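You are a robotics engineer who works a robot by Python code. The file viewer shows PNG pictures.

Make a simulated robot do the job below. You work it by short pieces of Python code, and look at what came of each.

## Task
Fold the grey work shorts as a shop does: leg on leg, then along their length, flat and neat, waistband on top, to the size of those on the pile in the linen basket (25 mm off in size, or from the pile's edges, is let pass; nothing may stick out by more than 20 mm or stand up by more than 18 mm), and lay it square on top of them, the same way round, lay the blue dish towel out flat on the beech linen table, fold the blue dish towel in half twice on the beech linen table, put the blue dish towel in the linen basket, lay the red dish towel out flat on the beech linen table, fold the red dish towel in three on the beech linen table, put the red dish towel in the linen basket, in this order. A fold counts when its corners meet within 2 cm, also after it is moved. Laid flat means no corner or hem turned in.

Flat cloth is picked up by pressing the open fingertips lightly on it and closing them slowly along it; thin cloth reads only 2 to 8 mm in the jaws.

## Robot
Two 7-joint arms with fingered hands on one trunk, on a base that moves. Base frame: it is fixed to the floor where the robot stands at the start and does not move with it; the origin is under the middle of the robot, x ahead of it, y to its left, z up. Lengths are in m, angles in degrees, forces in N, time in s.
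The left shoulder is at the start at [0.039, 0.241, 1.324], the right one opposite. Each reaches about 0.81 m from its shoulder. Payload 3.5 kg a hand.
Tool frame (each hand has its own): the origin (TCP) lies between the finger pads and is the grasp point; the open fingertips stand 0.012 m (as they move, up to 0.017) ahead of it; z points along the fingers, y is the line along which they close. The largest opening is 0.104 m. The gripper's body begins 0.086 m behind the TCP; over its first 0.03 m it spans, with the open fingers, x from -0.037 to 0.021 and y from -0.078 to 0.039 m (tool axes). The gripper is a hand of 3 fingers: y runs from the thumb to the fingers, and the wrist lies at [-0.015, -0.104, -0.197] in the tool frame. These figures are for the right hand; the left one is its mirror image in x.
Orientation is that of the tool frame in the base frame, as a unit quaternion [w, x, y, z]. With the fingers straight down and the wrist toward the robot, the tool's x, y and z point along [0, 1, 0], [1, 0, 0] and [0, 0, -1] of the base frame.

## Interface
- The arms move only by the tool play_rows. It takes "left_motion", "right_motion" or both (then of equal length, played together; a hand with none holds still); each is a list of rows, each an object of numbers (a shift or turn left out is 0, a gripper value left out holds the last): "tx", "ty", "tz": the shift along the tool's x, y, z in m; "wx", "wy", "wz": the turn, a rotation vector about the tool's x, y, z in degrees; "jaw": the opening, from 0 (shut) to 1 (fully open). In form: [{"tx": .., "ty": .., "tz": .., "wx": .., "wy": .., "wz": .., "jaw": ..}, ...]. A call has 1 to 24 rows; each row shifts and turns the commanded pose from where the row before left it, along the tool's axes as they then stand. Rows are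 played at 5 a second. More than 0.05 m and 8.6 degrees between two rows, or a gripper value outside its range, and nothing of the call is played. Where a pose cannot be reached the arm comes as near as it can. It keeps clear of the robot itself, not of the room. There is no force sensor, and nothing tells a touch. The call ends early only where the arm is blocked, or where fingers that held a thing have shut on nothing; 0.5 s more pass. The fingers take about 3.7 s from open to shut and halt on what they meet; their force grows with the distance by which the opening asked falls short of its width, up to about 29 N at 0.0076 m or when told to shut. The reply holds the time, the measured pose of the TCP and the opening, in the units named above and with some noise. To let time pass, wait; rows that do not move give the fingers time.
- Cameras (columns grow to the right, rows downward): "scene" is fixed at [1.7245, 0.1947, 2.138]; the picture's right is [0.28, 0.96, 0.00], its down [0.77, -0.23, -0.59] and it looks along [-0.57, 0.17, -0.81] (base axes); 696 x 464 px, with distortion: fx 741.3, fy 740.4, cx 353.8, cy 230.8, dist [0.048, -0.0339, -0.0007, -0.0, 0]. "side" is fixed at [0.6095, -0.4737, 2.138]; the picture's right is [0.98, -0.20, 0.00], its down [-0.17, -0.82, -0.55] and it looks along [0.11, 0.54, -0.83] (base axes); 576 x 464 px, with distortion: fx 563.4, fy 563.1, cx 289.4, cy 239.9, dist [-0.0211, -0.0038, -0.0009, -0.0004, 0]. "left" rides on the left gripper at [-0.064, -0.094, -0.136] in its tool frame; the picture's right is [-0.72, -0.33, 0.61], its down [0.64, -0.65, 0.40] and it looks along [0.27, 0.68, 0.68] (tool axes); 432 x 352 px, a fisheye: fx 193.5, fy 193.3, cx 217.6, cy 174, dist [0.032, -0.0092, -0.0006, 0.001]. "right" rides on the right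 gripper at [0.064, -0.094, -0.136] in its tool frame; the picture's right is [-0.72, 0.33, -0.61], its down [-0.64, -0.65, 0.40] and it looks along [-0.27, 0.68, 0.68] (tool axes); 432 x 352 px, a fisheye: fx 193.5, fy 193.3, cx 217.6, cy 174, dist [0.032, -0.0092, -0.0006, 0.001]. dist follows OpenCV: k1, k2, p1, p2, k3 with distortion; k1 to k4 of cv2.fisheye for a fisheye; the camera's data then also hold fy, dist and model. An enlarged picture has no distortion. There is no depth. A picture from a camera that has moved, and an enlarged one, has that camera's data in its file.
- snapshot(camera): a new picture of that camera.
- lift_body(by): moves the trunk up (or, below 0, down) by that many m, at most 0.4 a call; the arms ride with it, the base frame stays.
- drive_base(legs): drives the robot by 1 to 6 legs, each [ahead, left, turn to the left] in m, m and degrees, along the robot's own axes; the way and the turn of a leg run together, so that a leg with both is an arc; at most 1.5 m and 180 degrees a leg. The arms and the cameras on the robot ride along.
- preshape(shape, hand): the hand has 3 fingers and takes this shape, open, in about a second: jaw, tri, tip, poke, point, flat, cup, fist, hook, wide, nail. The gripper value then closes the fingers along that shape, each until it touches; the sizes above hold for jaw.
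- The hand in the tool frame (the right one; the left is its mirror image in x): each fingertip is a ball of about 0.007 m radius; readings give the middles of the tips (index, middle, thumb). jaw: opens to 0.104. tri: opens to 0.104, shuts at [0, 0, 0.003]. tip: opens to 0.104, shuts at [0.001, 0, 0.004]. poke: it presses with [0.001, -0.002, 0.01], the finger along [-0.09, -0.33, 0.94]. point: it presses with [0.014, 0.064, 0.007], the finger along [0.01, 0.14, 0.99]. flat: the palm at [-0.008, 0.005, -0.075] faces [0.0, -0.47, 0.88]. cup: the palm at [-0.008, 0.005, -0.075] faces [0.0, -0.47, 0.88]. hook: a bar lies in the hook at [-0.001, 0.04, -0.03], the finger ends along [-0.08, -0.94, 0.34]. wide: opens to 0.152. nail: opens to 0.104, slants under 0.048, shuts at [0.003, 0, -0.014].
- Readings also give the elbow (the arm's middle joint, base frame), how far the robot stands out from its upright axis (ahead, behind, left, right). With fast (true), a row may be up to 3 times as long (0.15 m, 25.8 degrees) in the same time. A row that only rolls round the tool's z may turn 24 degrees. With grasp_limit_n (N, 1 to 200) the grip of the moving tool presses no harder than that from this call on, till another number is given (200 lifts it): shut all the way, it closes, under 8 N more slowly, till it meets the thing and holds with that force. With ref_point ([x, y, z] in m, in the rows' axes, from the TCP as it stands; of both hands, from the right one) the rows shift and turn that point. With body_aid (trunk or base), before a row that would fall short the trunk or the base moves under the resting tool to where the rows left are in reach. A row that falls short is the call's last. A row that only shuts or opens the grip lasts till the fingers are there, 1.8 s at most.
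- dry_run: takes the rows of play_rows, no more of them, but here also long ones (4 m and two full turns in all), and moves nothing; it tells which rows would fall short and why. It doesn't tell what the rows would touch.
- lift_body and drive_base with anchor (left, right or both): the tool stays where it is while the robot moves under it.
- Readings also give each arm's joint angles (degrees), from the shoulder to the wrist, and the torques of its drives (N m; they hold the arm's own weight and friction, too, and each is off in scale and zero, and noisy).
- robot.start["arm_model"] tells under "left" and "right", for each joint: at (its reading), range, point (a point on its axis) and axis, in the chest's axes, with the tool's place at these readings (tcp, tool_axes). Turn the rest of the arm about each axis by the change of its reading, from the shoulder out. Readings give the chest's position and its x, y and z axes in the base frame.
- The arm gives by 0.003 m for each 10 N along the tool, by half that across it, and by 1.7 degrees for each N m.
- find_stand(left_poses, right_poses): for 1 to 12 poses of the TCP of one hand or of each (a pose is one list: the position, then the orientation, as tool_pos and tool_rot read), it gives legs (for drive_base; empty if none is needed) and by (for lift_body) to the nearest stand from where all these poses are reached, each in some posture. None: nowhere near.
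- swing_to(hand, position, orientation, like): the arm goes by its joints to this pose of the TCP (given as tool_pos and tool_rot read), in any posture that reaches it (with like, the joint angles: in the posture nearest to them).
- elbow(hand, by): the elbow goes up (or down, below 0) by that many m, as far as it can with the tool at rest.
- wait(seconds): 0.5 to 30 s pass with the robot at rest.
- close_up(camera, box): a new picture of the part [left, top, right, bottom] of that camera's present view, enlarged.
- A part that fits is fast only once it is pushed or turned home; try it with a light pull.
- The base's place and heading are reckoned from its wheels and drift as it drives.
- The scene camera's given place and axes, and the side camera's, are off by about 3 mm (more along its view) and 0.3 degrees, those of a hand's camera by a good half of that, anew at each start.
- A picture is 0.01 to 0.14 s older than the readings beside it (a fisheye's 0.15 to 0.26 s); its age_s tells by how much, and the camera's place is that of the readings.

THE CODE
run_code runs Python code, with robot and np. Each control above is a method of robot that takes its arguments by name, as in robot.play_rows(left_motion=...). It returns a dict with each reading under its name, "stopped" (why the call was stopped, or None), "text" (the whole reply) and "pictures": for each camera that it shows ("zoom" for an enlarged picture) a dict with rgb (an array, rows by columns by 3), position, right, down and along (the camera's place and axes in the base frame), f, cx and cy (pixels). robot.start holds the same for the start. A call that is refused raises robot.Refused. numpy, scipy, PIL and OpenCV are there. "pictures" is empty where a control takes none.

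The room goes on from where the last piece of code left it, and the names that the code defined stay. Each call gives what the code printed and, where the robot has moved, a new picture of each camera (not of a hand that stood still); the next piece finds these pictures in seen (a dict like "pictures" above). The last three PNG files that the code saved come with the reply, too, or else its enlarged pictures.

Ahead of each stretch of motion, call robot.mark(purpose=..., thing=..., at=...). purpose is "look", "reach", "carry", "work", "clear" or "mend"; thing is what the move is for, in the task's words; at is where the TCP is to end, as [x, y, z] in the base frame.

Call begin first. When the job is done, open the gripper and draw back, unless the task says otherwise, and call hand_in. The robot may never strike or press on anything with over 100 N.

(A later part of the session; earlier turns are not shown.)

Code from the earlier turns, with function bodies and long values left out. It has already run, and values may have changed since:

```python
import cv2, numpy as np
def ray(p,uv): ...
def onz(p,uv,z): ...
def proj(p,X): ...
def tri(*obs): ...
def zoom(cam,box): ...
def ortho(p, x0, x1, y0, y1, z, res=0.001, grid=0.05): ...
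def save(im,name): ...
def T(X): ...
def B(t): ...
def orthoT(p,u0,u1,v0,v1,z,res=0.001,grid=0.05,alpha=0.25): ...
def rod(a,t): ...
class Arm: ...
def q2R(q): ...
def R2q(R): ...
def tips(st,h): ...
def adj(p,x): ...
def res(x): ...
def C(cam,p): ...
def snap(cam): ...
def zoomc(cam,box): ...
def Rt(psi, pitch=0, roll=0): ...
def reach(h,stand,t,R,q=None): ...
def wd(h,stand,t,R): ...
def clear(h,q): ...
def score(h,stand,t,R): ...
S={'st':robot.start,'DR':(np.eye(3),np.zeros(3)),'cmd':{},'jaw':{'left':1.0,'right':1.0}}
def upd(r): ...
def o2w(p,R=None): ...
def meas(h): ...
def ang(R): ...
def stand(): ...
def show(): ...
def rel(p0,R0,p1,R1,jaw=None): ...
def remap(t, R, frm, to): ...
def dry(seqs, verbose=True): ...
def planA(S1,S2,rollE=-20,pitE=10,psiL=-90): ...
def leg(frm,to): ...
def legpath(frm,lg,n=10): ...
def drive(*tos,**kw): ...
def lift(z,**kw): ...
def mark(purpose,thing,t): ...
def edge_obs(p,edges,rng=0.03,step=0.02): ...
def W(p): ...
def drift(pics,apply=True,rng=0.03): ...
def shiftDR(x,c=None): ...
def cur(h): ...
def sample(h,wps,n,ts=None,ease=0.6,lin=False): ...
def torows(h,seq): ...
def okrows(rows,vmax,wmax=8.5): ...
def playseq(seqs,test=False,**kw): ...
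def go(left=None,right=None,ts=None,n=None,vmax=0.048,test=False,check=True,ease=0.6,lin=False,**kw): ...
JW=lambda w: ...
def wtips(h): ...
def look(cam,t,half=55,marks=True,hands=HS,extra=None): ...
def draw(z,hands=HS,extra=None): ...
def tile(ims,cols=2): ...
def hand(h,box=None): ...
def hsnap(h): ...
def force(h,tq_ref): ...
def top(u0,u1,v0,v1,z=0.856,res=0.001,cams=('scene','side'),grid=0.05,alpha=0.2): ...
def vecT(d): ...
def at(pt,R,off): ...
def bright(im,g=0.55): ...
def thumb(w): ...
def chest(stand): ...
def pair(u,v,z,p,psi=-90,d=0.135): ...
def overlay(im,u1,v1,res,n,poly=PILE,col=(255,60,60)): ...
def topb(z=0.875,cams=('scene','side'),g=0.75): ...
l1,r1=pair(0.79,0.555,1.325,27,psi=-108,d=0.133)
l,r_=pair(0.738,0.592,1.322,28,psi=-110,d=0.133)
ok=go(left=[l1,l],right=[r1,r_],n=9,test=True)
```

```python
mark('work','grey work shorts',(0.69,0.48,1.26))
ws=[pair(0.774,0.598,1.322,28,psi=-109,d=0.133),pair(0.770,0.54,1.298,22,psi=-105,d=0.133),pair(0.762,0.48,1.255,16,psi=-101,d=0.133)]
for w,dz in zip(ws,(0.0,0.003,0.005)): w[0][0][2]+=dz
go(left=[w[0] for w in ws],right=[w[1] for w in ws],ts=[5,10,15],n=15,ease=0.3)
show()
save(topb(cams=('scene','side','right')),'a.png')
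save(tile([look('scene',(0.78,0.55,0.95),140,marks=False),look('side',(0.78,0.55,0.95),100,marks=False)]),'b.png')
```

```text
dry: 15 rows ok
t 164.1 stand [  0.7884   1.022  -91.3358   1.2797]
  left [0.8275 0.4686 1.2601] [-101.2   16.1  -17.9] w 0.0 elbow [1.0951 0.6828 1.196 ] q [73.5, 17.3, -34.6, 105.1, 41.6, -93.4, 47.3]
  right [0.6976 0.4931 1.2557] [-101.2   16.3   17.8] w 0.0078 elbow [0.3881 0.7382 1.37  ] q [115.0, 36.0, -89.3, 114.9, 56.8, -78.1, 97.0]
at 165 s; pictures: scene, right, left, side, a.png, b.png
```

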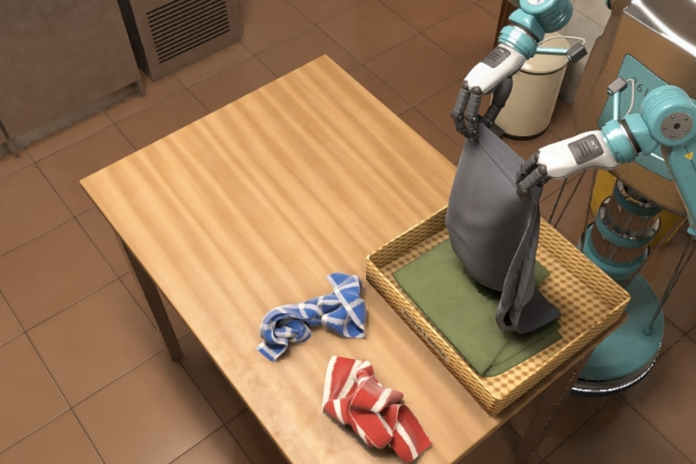

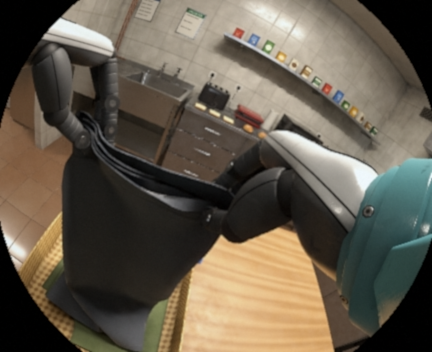

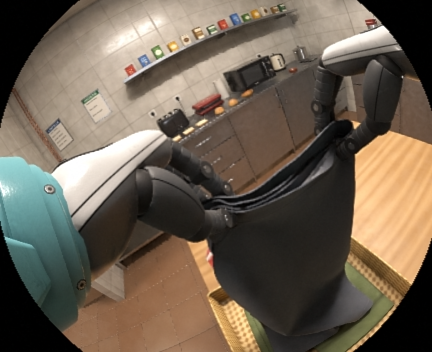

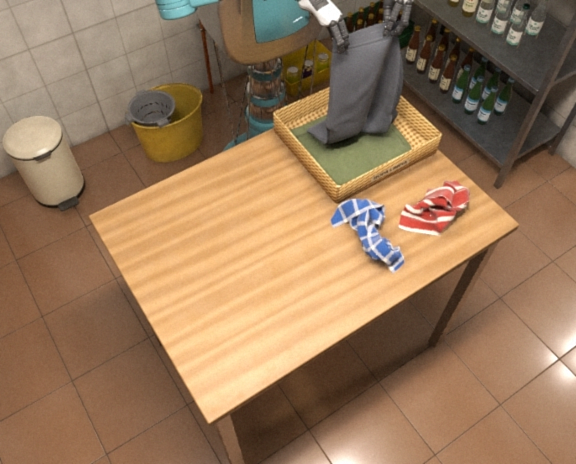

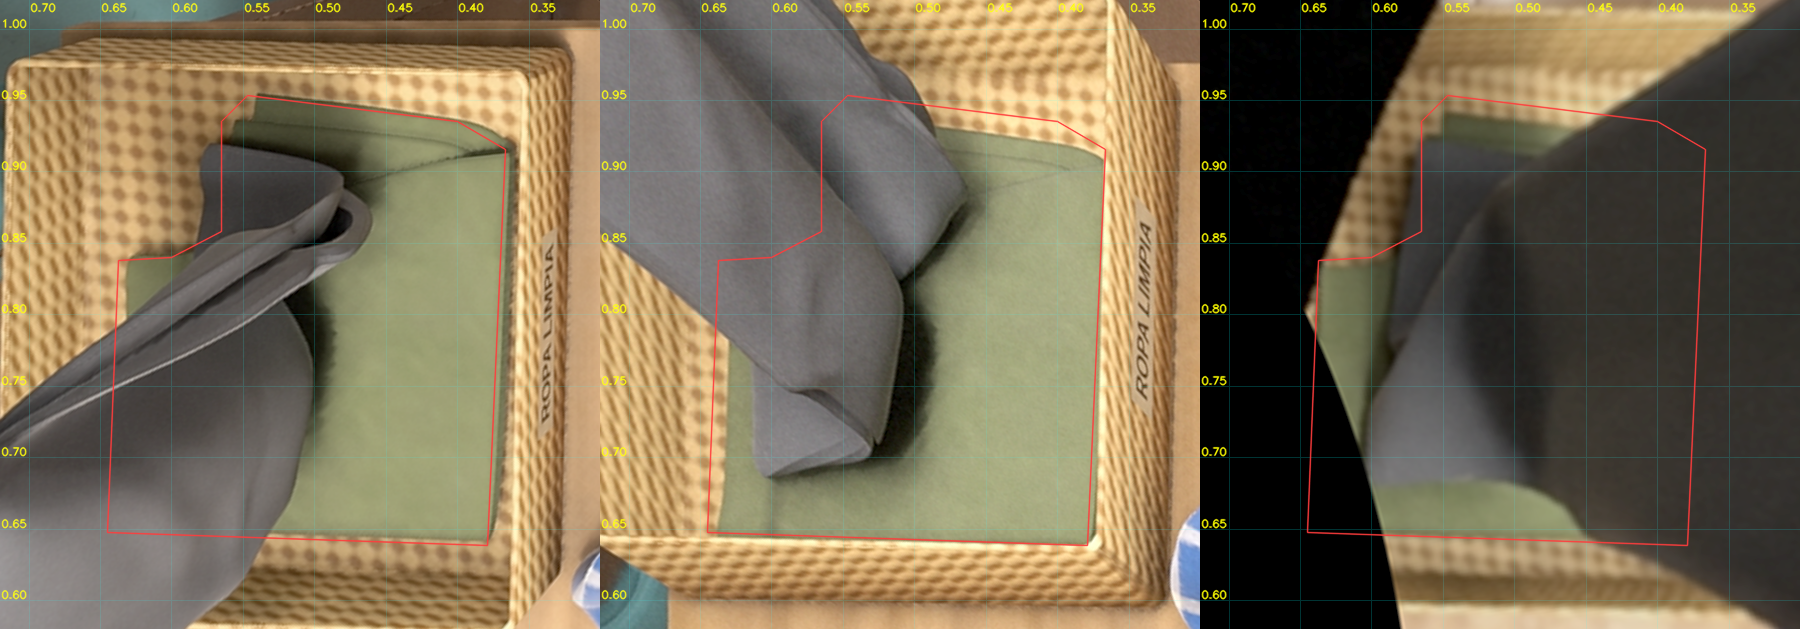

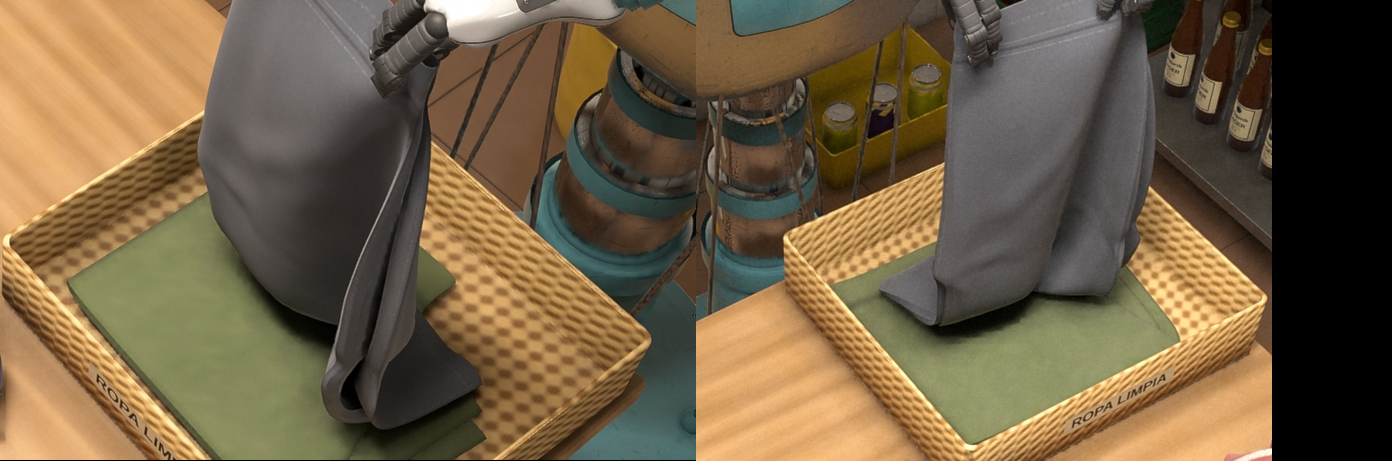

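```python
mark('mend','grey work shorts',(0.70,0.77,1.12))
r=lift(1.53); show()
l,r_=pair(0.768,0.59,1.405,12,psi=-91.5,d=0.134)
go(left=[l],right=[r_],n=9)
s_=stand()
r=drive((s_[0]+0.004,s_[1]+0.175,s_[2])); show()
```

```text
t 168.4 stand [  0.7884   1.022  -91.3358   1.5296]
  left [0.8274 0.4683 1.5102] [-101.3   16.   -17.9] w 0.0 elbow [1.0733 0.7064 1.44  ] q [68.1, 12.4, -30.2, 98.4, 37.5, -92.7, 40.2]
  right [0.6973 0.4925 1.5044] [-101.2   16.3   17.8] w 0.0078 elbow [0.4252 0.7289 1.506 ] q [82.0, 27.1, -55.7, 109.1, 40.3, -94.9, 76.1]
dry: 9 rows ok
t 173.7 stand [  0.7951   1.203  -91.4358   1.5297]
  left [0.8384 0.7689 1.4051] [-91.2  12.2 -18.3] w 0.0 elbow [1.0985 0.9394 1.35  ] q [48.3, 16.8, -37.6, 131.5, 23.7, -107.7, 61.1]
  right [0.705  0.7737 1.4061] [-91.1  11.7  18.2] w 0.0078 elbow [0.3828 0.951  1.442 ] q [66.4, 37.4, -56.2, 133.3, 40.4, -92.8, 81.2]
at 174 s; pictures: scene, right, left, side
```

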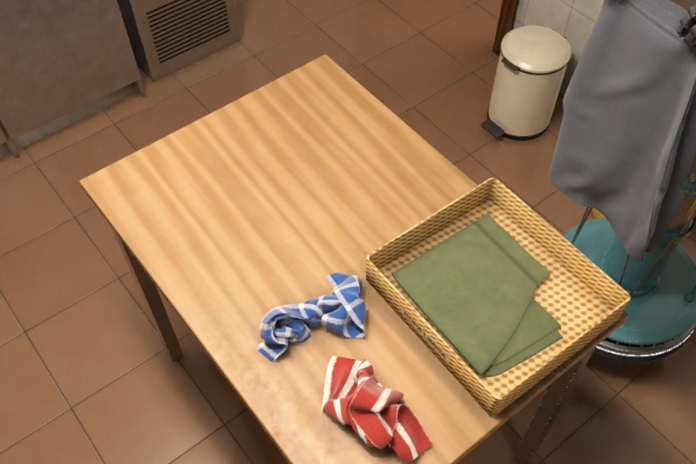

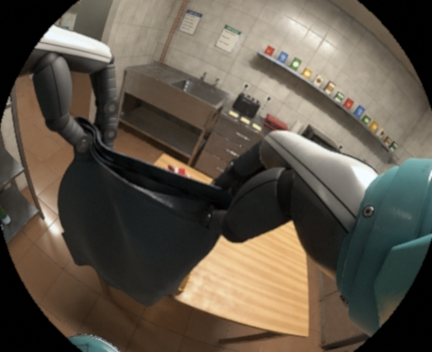

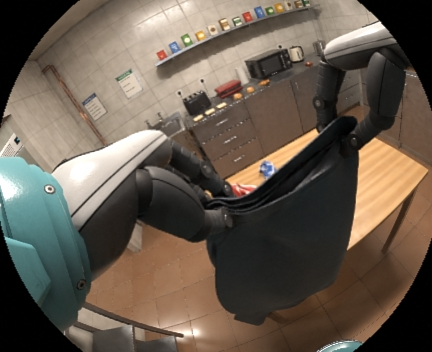

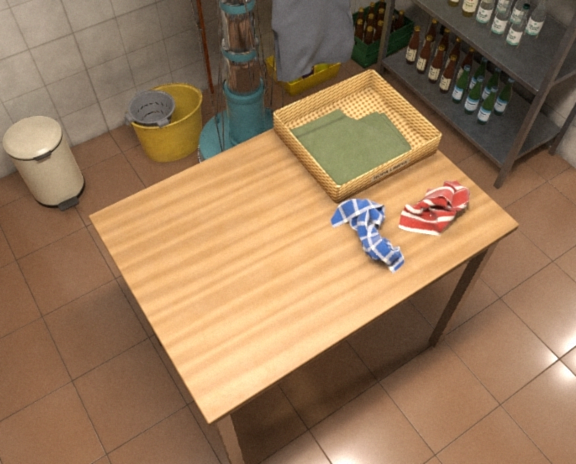

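```python
pl,pr=hsnap('left'),hsnap('right')
x=drift([pl,pr]); show()
za=zoomc('scene',[500,100,696,280]); zb=zoomc('side',[240,0,380,112])
save(tile([bright(za['rgb'],0.8),bright(zb['rgb'],0.8)]),'b.png')
```

```text
drift [-0.0003 -0.0014] 0.0153330395785859 n 116 inl [(0.0, 41), (0.9955, 6), (-0.003, 17), (0.6935, 51)]
t 173.7 stand [  0.7948   1.2016 -91.4205   1.5297]
  left [0.8382 0.7675 1.4051] [-91.1  12.2 -18.3] w 0.0 elbow [1.0983 0.9381 1.35  ] q [48.3, 16.8, -37.6, 131.5, 23.7, -107.7, 61.1]
  right [0.7049 0.7723 1.4061] [-91.1  11.7  18.2] w 0.0078 elbow [0.3826 0.9494 1.442 ] q [66.4, 37.4, -56.2, 133.3, 40.4, -92.8, 81.2]
at 179 s; pictures: b.png
```

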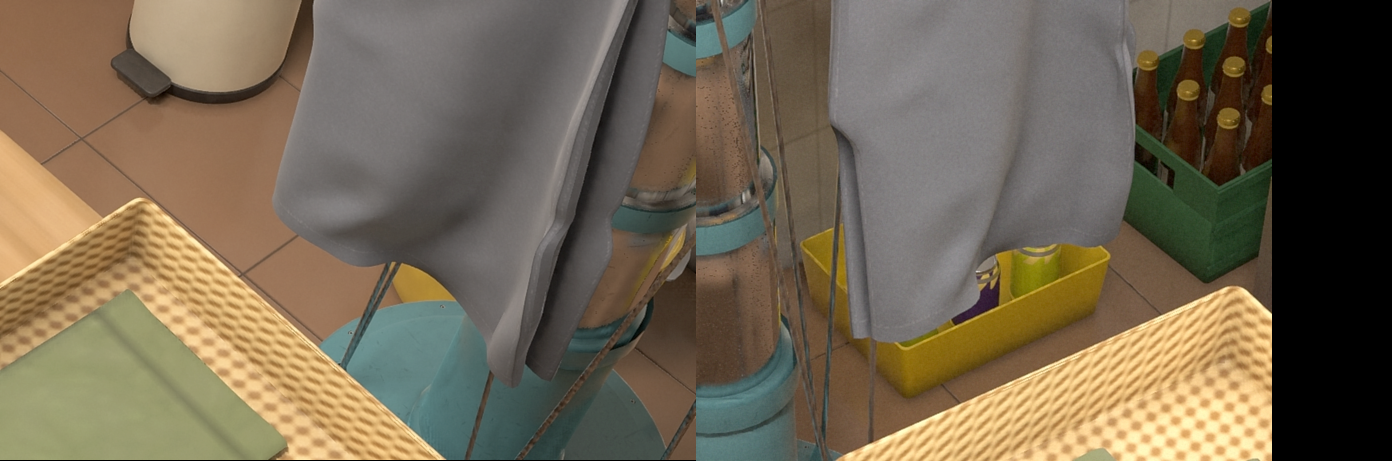

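```python
mark('work','grey work shorts',(0.70,0.43,1.10))
r=lift(1.25)
r=drive((0.790,1.025,-91.4))
pl,pr=hsnap('left'),hsnap('right')
x=drift([pl,pr]); show()
l,r_=pair(0.767,0.45,1.10,0,psi=-92,d=0.134)
go(left=[l],right=[r_],n=9)
show()
save(tile([look('scene',(0.78,0.55,0.95),140,marks=False),look('side',(0.78,0.55,0.95),100,marks=False)]),'b.png')
save(top(0.55,1.05,0.40,0.80,z=0.932,cams=('scene','side','right')),'a.png')
```

```text
drift [0.0038 0.0023] -0.05349140432367961 n 57 inl [(0.0, 5), (0.9955, 12), (-0.003, 36), (0.6935, 0)]
t 184.8 stand [  0.7954   1.0336 -91.374    1.2503]
  left [0.8363 0.598  1.1251] [-91.2  12.1 -18.3] w 0.0 elbow [1.0761 0.7439 1.053 ] q [50.1, 12.9, -36.0, 138.2, 20.0, -115.1, 59.6]
  right [0.7032 0.6028 1.1263] [-91.3  11.7  18.3] w 0.0078 elbow [0.4283 0.7538 1.091 ] q [56.6, 26.1, -40.1, 140.0, 32.5, -108.7, 70.5]
dry: 9 rows ok
t 187.8 stand [  0.7954   1.0331 -91.374    1.251 ]
  left [0.8341 0.4485 1.1006] [-92.1   0.1 -17.9] w 0.0 elbow [1.0757 0.7021 1.114 ] q [64.1, 13.1, -36.4, 94.2, 34.3, -93.7, 49.5]
  right [0.7009 0.4531 1.1005] [-91.9  -0.3  17.9] w 0.0078 elbow [0.4574 0.7186 1.132 ] q [67.3, 20.3, -42.1, 95.9, 41.0, -90.6, 54.6]
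at 189 s; pictures: scene, right, left, side, b.png, a.png
```

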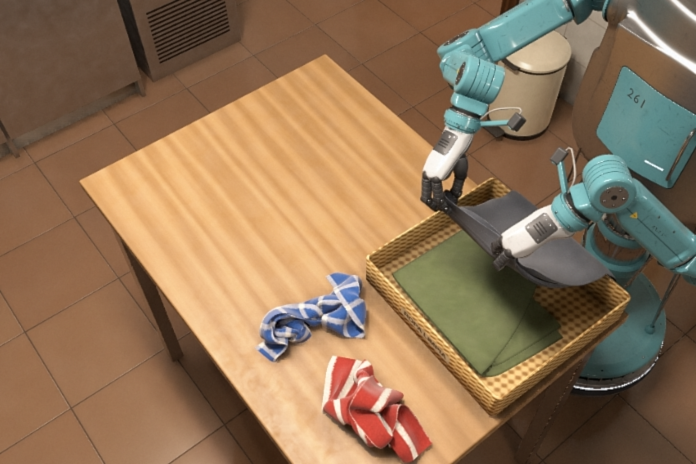

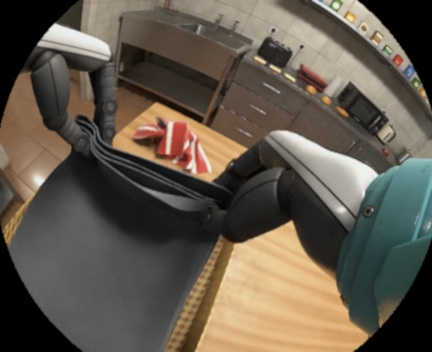

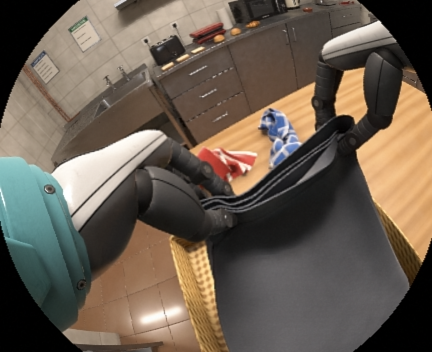

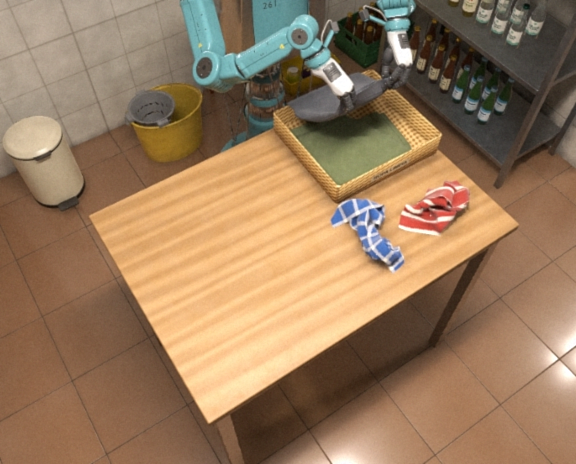

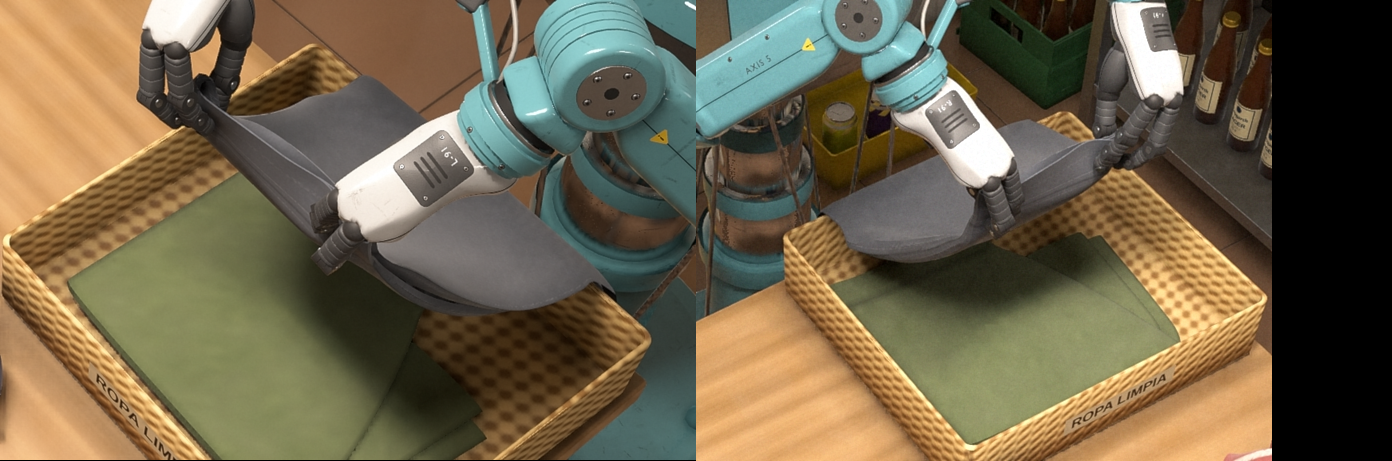

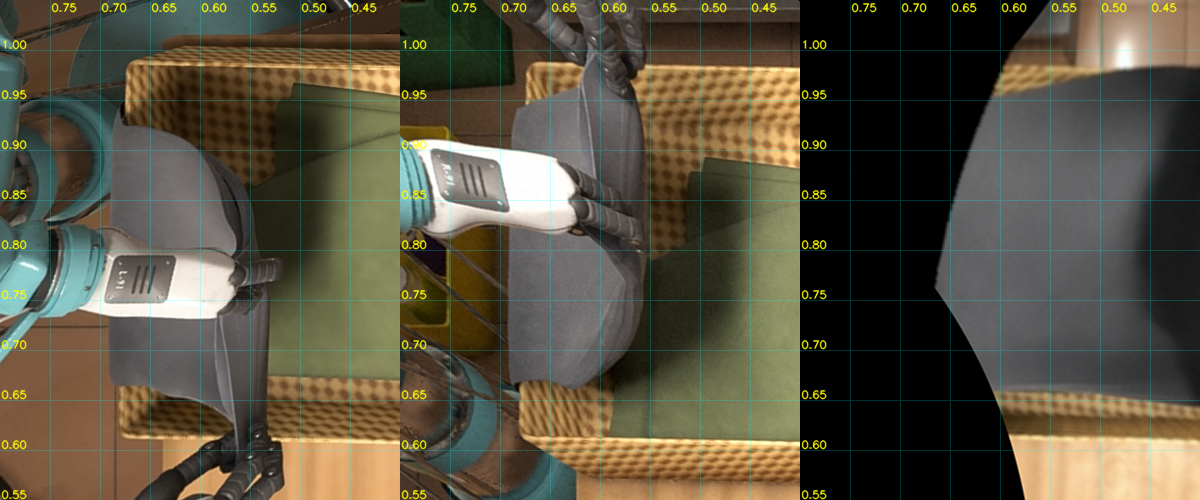

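```python
l1,r1=pair(0.762,0.39,1.105,4,psi=-92,d=0.134); l,r_=pair(0.752,0.335,1.115,10,psi=-92,d=0.134)
go(left=[l1,l],right=[r1,r_],n=11)
show()
save(tile([look('scene',(0.78,0.52,0.95),140,marks=False),look('side',(0.78,0.52,0.95),100,marks=False)]),'b.png')
save(topb(),'a.png')
```

```text
dry: 11 rows ok
t 191.5 stand [  0.7954   1.0331 -91.374    1.251 ]
  left [0.8184 0.3331 1.1162] [-92.    9.9 -18.1] w 0.0 elbow [1.0336 0.6801 1.16  ] q [73.9, 5.1, -37.0, 64.0, 29.7, -70.8, 37.9]
  right [0.6851 0.3379 1.1157] [-91.8   9.8  17.8] w 0.0078 elbow [0.4898 0.6972 1.164 ] q [74.7, 13.8, -42.0, 68.4, 37.0, -70.0, 39.7]
at 192 s; pictures: scene, right, left, side, b.png, a.png
```

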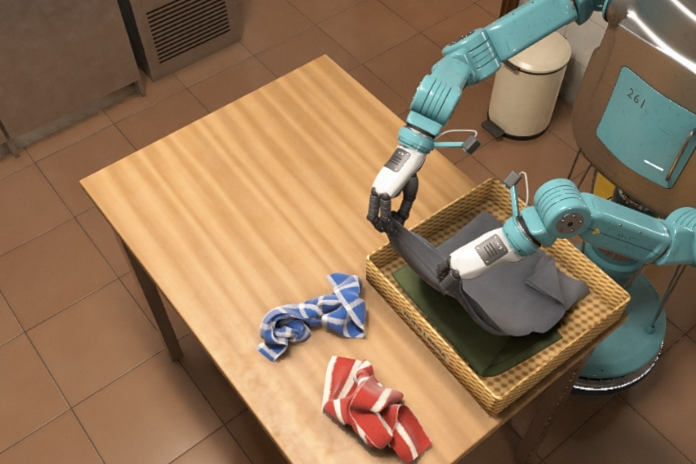

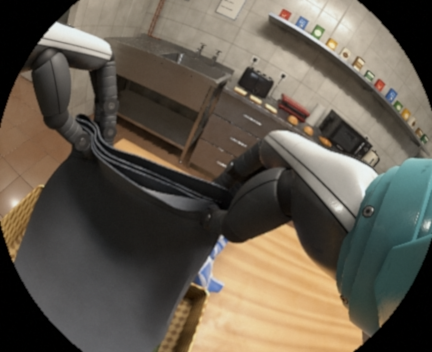

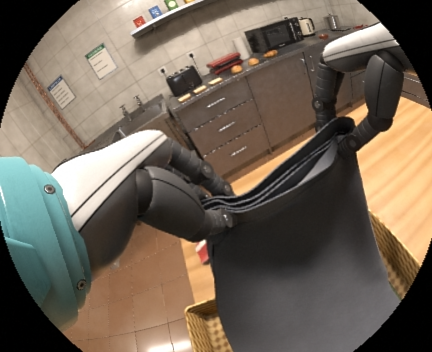

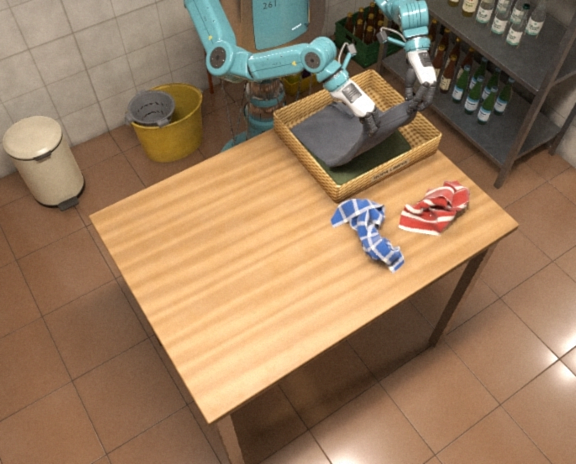

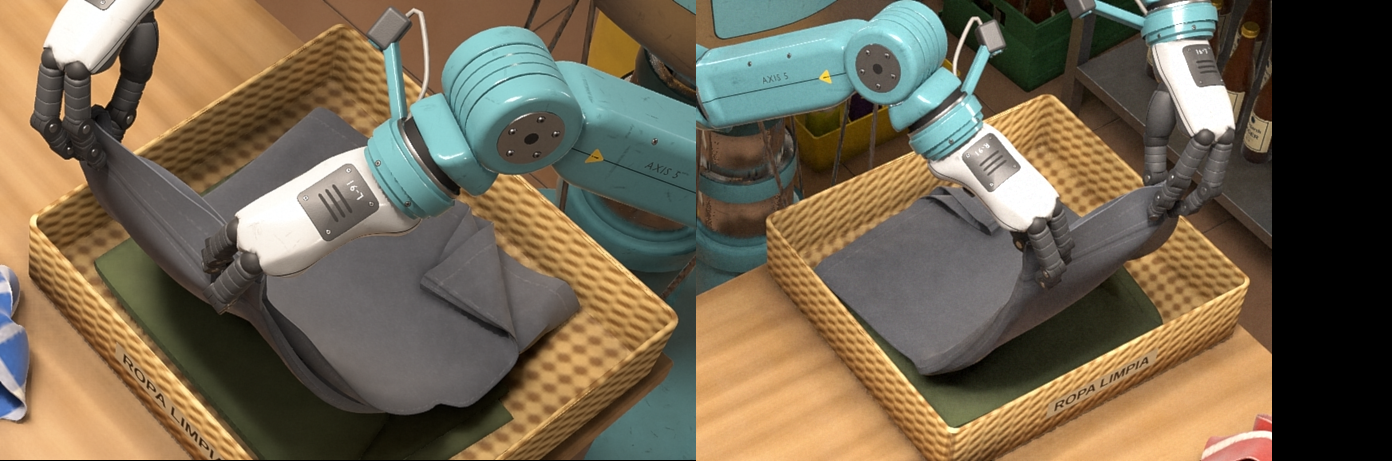

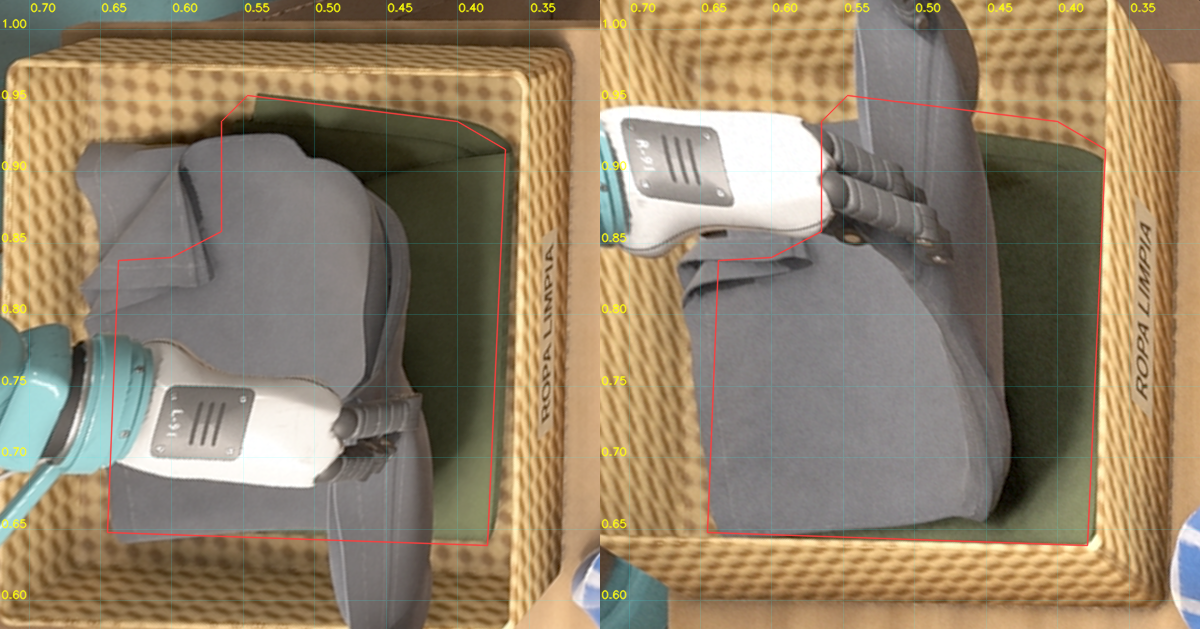

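```python
mark('mend','grey work shorts',(0.71,0.64,1.34))
l1,r1=pair(0.762,0.43,1.185,14,psi=-97,d=0.134); l,r_=pair(0.772,0.53,1.245,22,psi=-104,d=0.134)
go(left=[l1,l],right=[r1,r_],n=10)
r=lift(1.365)
l,r_=pair(0.772,0.615,1.35,26,psi=-110,d=0.134)
go(left=[l],right=[r_],n=8)
show()
save(tile([look('scene',(0.80,0.60,0.95),110,marks=False),look('side',(0.80,0.60,0.95),85,marks=False)]),'b.png')
```

```text
dry: 10 rows ok
dry: 8 rows ok
t 198.7 stand [  0.7954   1.0331 -91.374    1.3653]
  left [0.8349 0.5929 1.3509] [-109.3   25.9  -18.5] w 0.0 elbow [1.1207 0.7317 1.237 ] q [60.5, 21.0, -27.3, 132.3, 43.3, -97.3, 49.3]
  right [0.7093 0.6397 1.3505] [-110.1   26.1   18.1] w 0.0078 elbow [0.4326 0.7402 1.458 ] q [110.3, 26.9, -78.4, 140.6, 53.3, -115.2, 120.8]
at 199 s; pictures: scene, right, left, side, b.png
```

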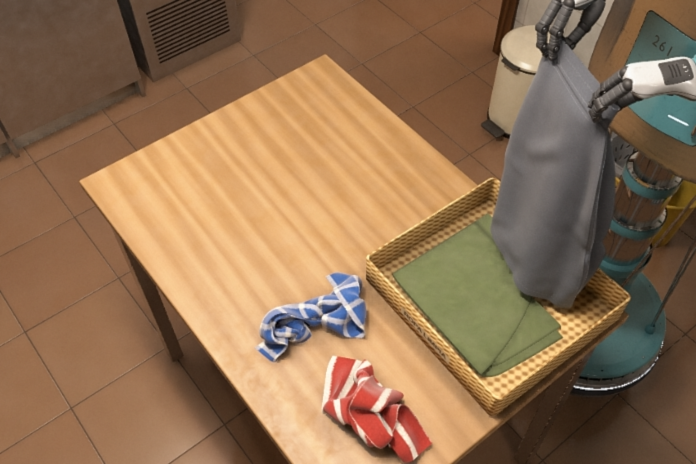

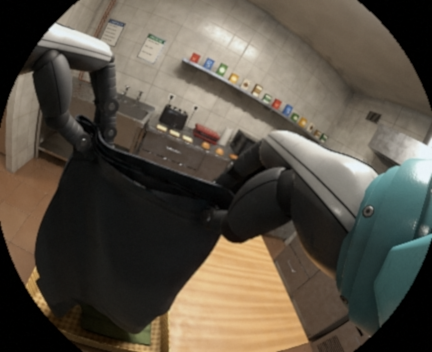

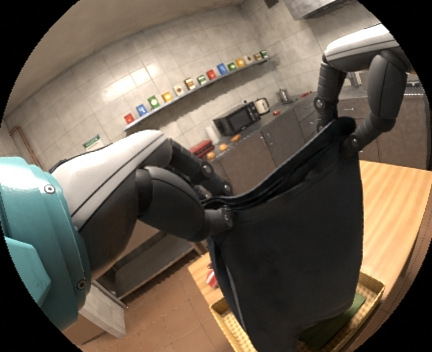

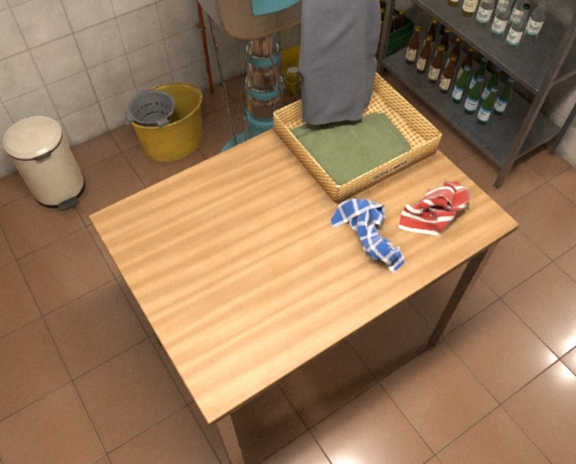

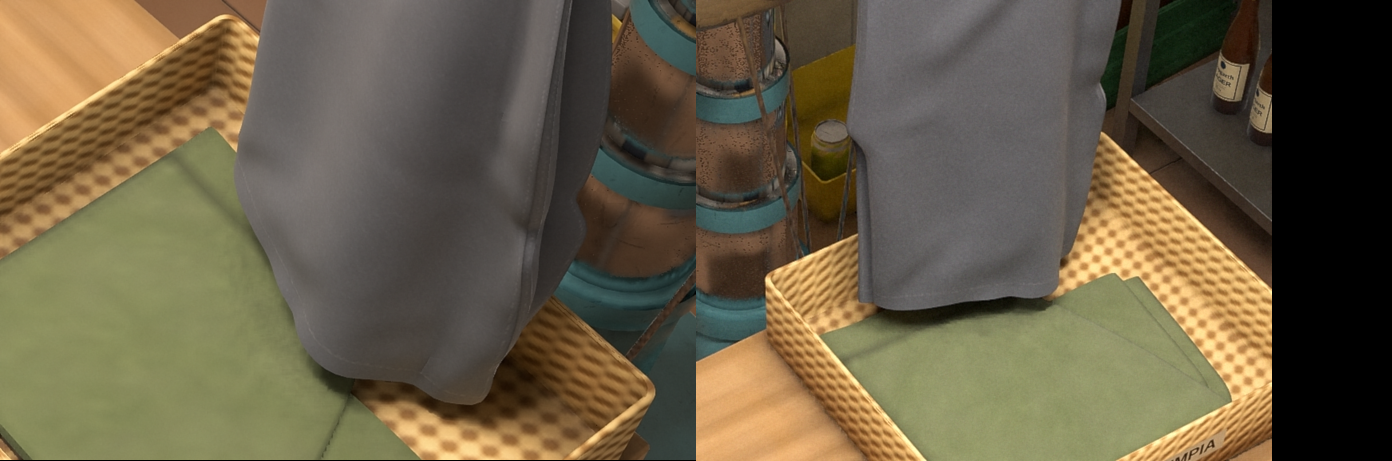

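```python
a=look('scene',(0.82,0.62,0.93),75,marks=False); za=S['zscene']; b=look('side',(0.82,0.62,0.93),60,marks=False); zb=S['zside']
zr=W(zoom('right',[20,235,180,352])); zl=W(zoom('left',[205,250,385,352]))
save(tile([bright(a,0.7),bright(b,0.7),cv2.resize(bright(zr['rgb'],0.45),None,fx=1.5,fy=1.5),cv2.resize(bright(zl['rgb'],0.45),None,fx=1.5,fy=1.5)]),'b.png')
```

```text
at 204 s; pictures: b.png
```

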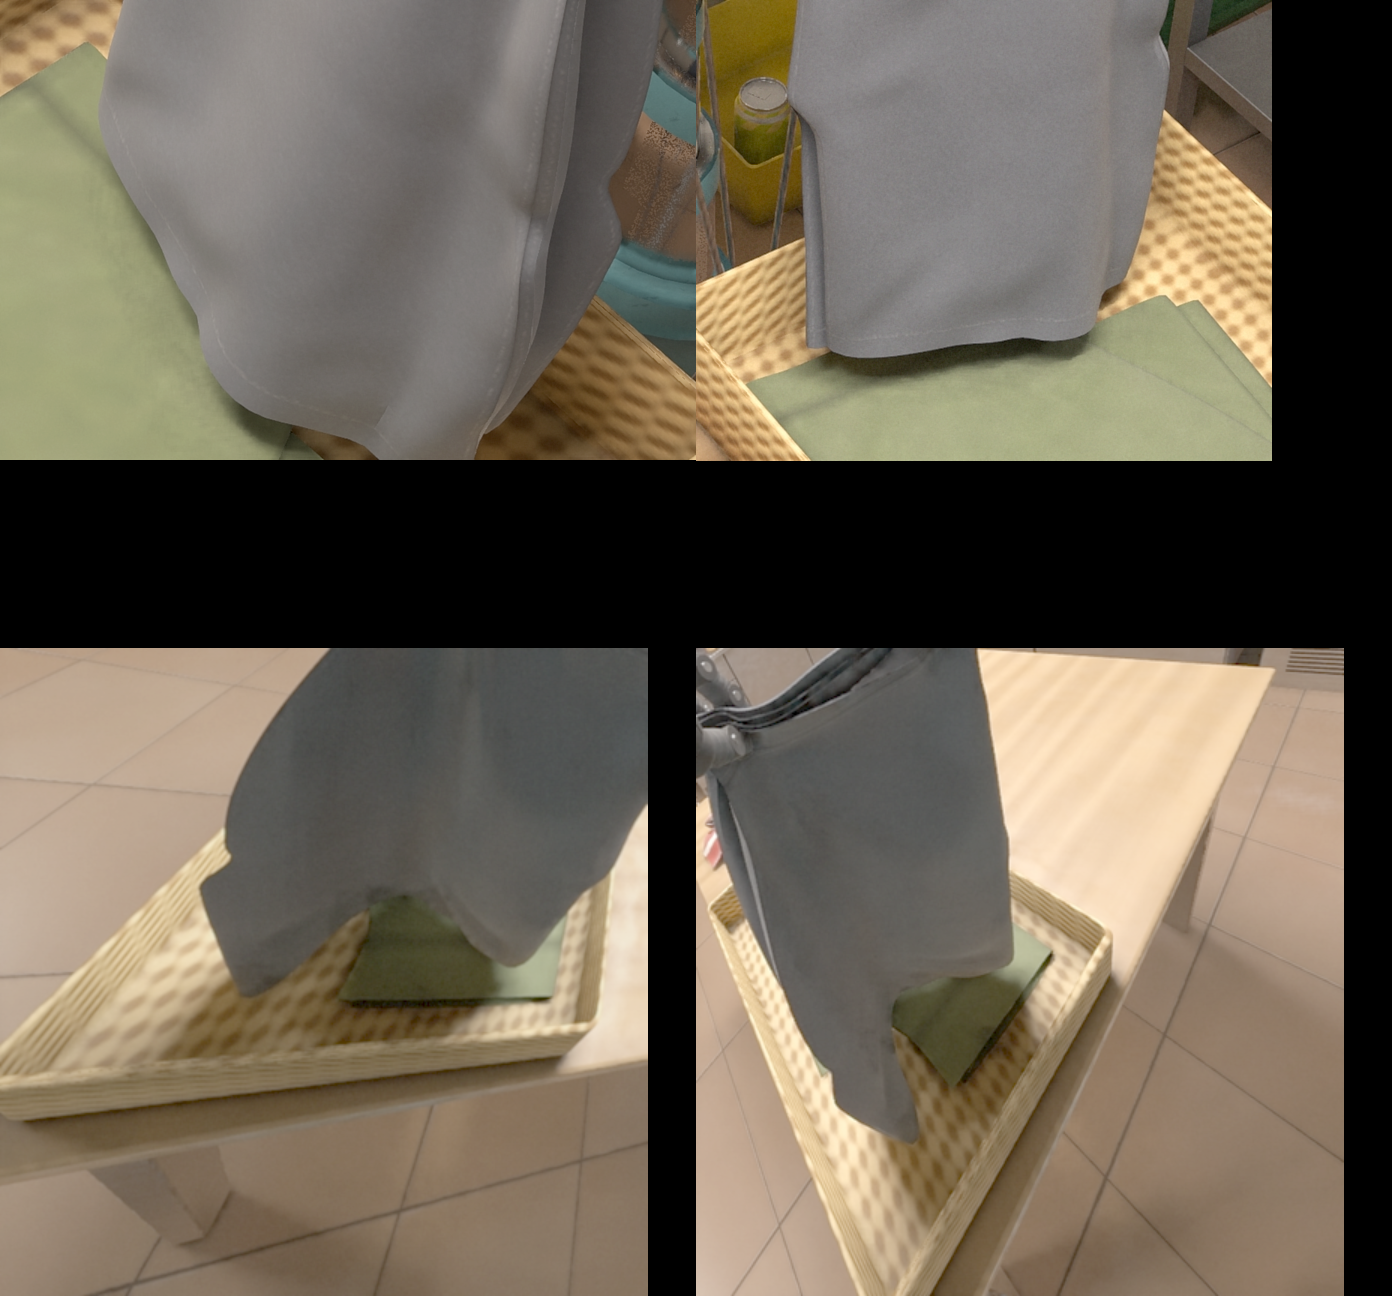

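```python
mark('work','grey work shorts',(0.68,0.40,1.19))
ws=[pair(0.767,0.60,1.32,24,psi=-110,d=0.134),pair(0.766,0.53,1.296,20,psi=-107,d=0.134),pair(0.762,0.46,1.25,15,psi=-102,d=0.134),pair(0.755,0.39,1.195,12,psi=-97,d=0.134)]
for w,dz in zip(ws,(0.003,0.006,0.008,0.008)): w[0][0][2]+=dz
go(left=[w[0] for w in ws],right=[w[1] for w in ws],ts=[3,8,13,18],n=18,ease=0.3)
show()
save(topb(cams=('scene','side','right')),'a.png')
save(tile([look('scene',(0.78,0.55,0.95),140,marks=False),look('side',(0.78,0.55,0.95),100,marks=False)]),'b.png')
```

```text
dry: 18 rows ok
t 208.1 stand [  0.7954   1.0331 -91.374    1.3655]
  left [0.821  0.3824 1.2037] [-97.   12.  -18.4] w 0.0 elbow [1.0669 0.7153 1.243 ] q [63.9, 11.5, -40.2, 76.0, 33.5, -68.5, 38.1]
  right [0.6887 0.3984 1.1957] [-97.   12.2  18.3] w 0.0078 elbow [0.4188 0.7296 1.371 ] q [93.8, 29.7, -94.9, 86.4, 48.2, -52.3, 83.5]
at 209 s; pictures: scene, right, left, side, a.png, b.png
```

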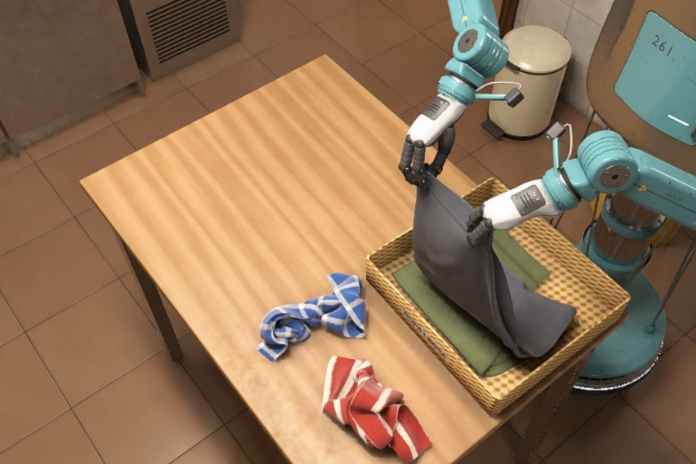

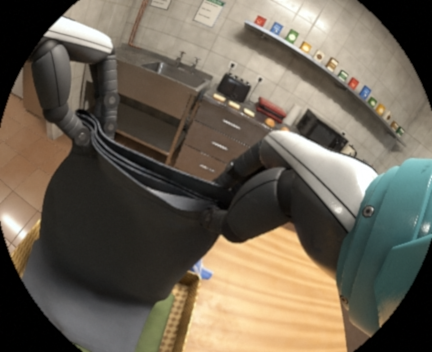

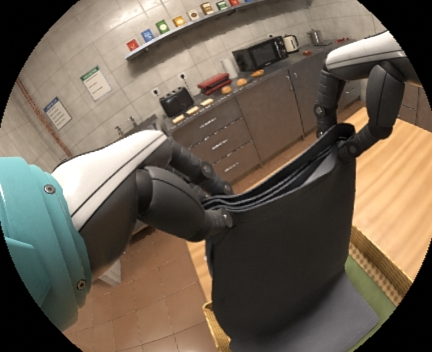

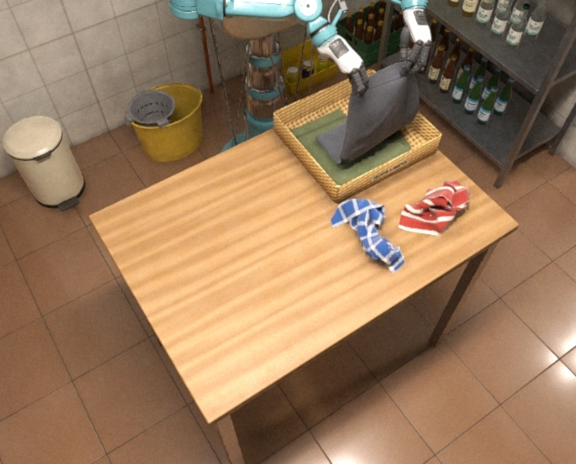

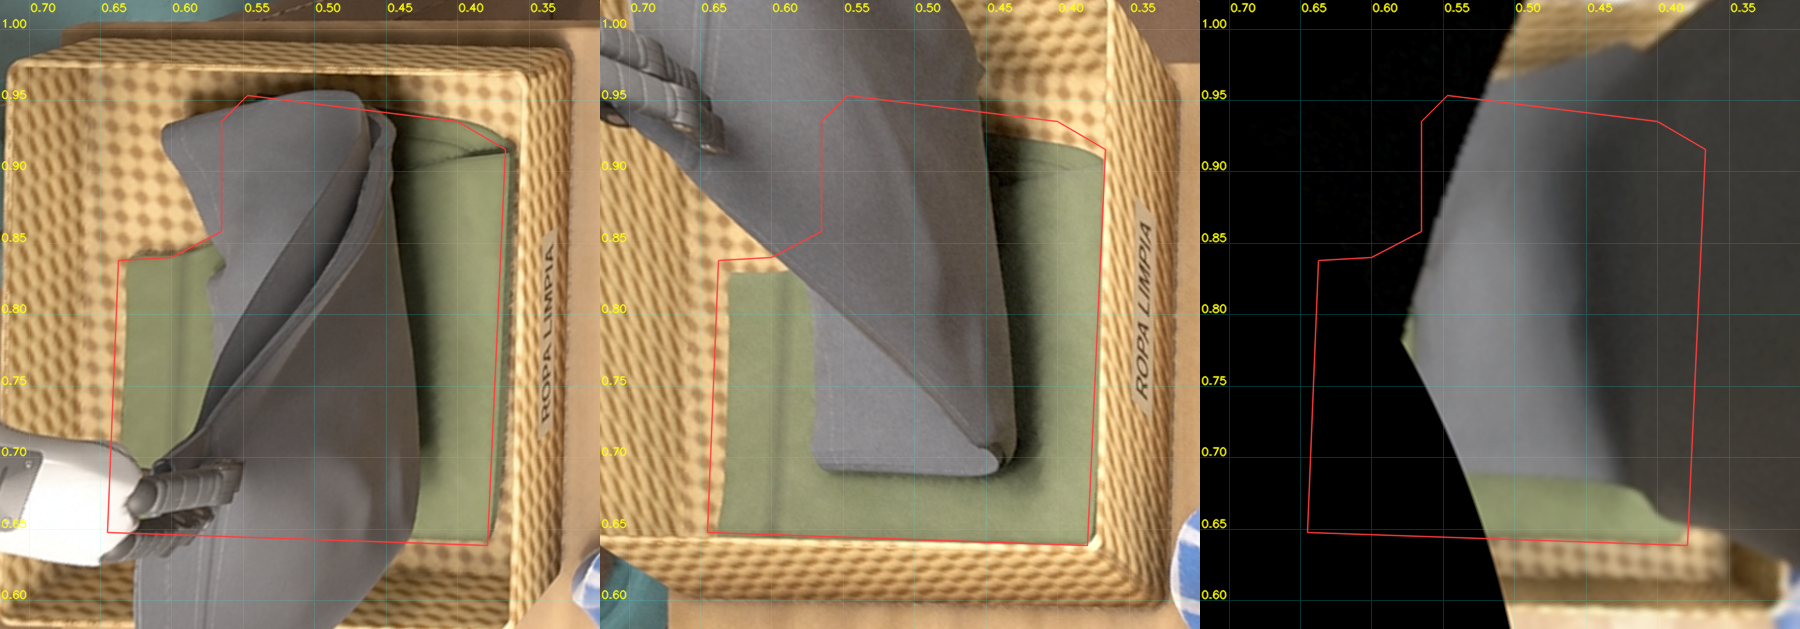

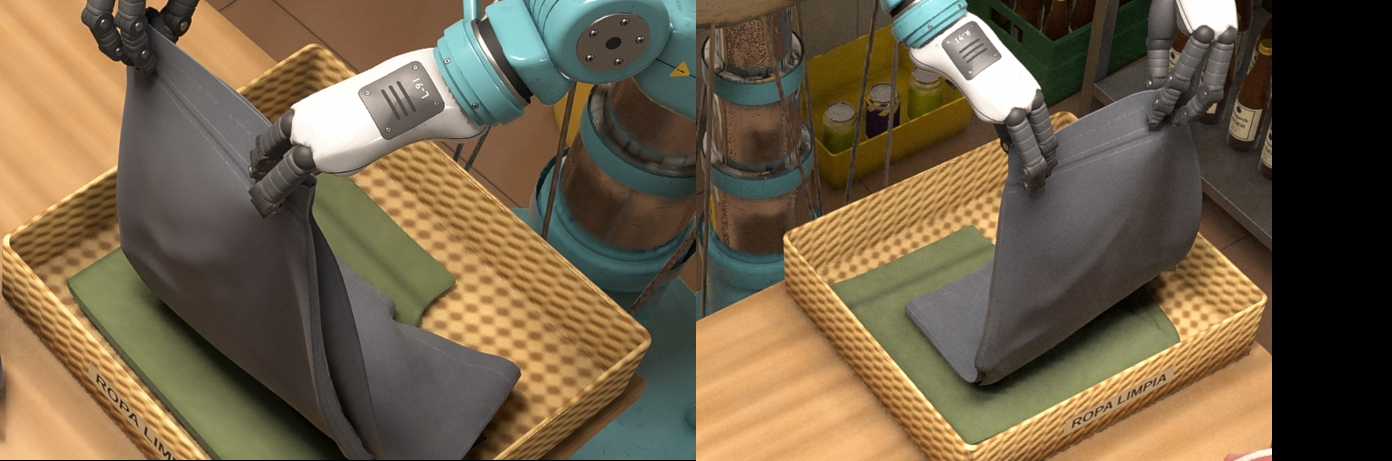

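```python
ws=[pair(0.735,0.325,1.135,17,psi=-94,d=0.134)]
ws[0][0][0][2]+=0.006
print(wd('left',stand(),*ws[0][0]),wd('right',stand(),*ws[0][1]))
go(left=[w[0] for w in ws],right=[w[1] for w in ws],n=7)
show()
save(topb(cams=('scene','side')),'a.png')
a=look('scene',(0.86,0.53,0.88),75,marks=False); za=S['zscene']; b=look('side',(0.80,0.53,0.88),65,marks=False); zb=S['zside']
save(tile([bright(a,0.75),bright(b,0.75)]),'b.png')
```

```text
0.5569925324580604 0.5320938983437068
dry: 7 rows ok
t 210.9 stand [  0.7954   1.0331 -91.374    1.3655]
  left [0.8012 0.3213 1.1428] [-93.8  16.9 -18.3] w 0.0 elbow [1.0186 0.7129 1.246 ] q [64.9, 2.6, -42.0, 51.7, 26.6, -47.7, 35.4]
  right [0.6685 0.3297 1.1359] [-94.1  17.2  18.2] w 0.0078 elbow [0.452  0.7186 1.329 ] q [85.4, 23.0, -95.5, 63.4, 46.0, -33.4, 72.9]
at 211 s; pictures: scene, right, left, side, a.png, b.png
```

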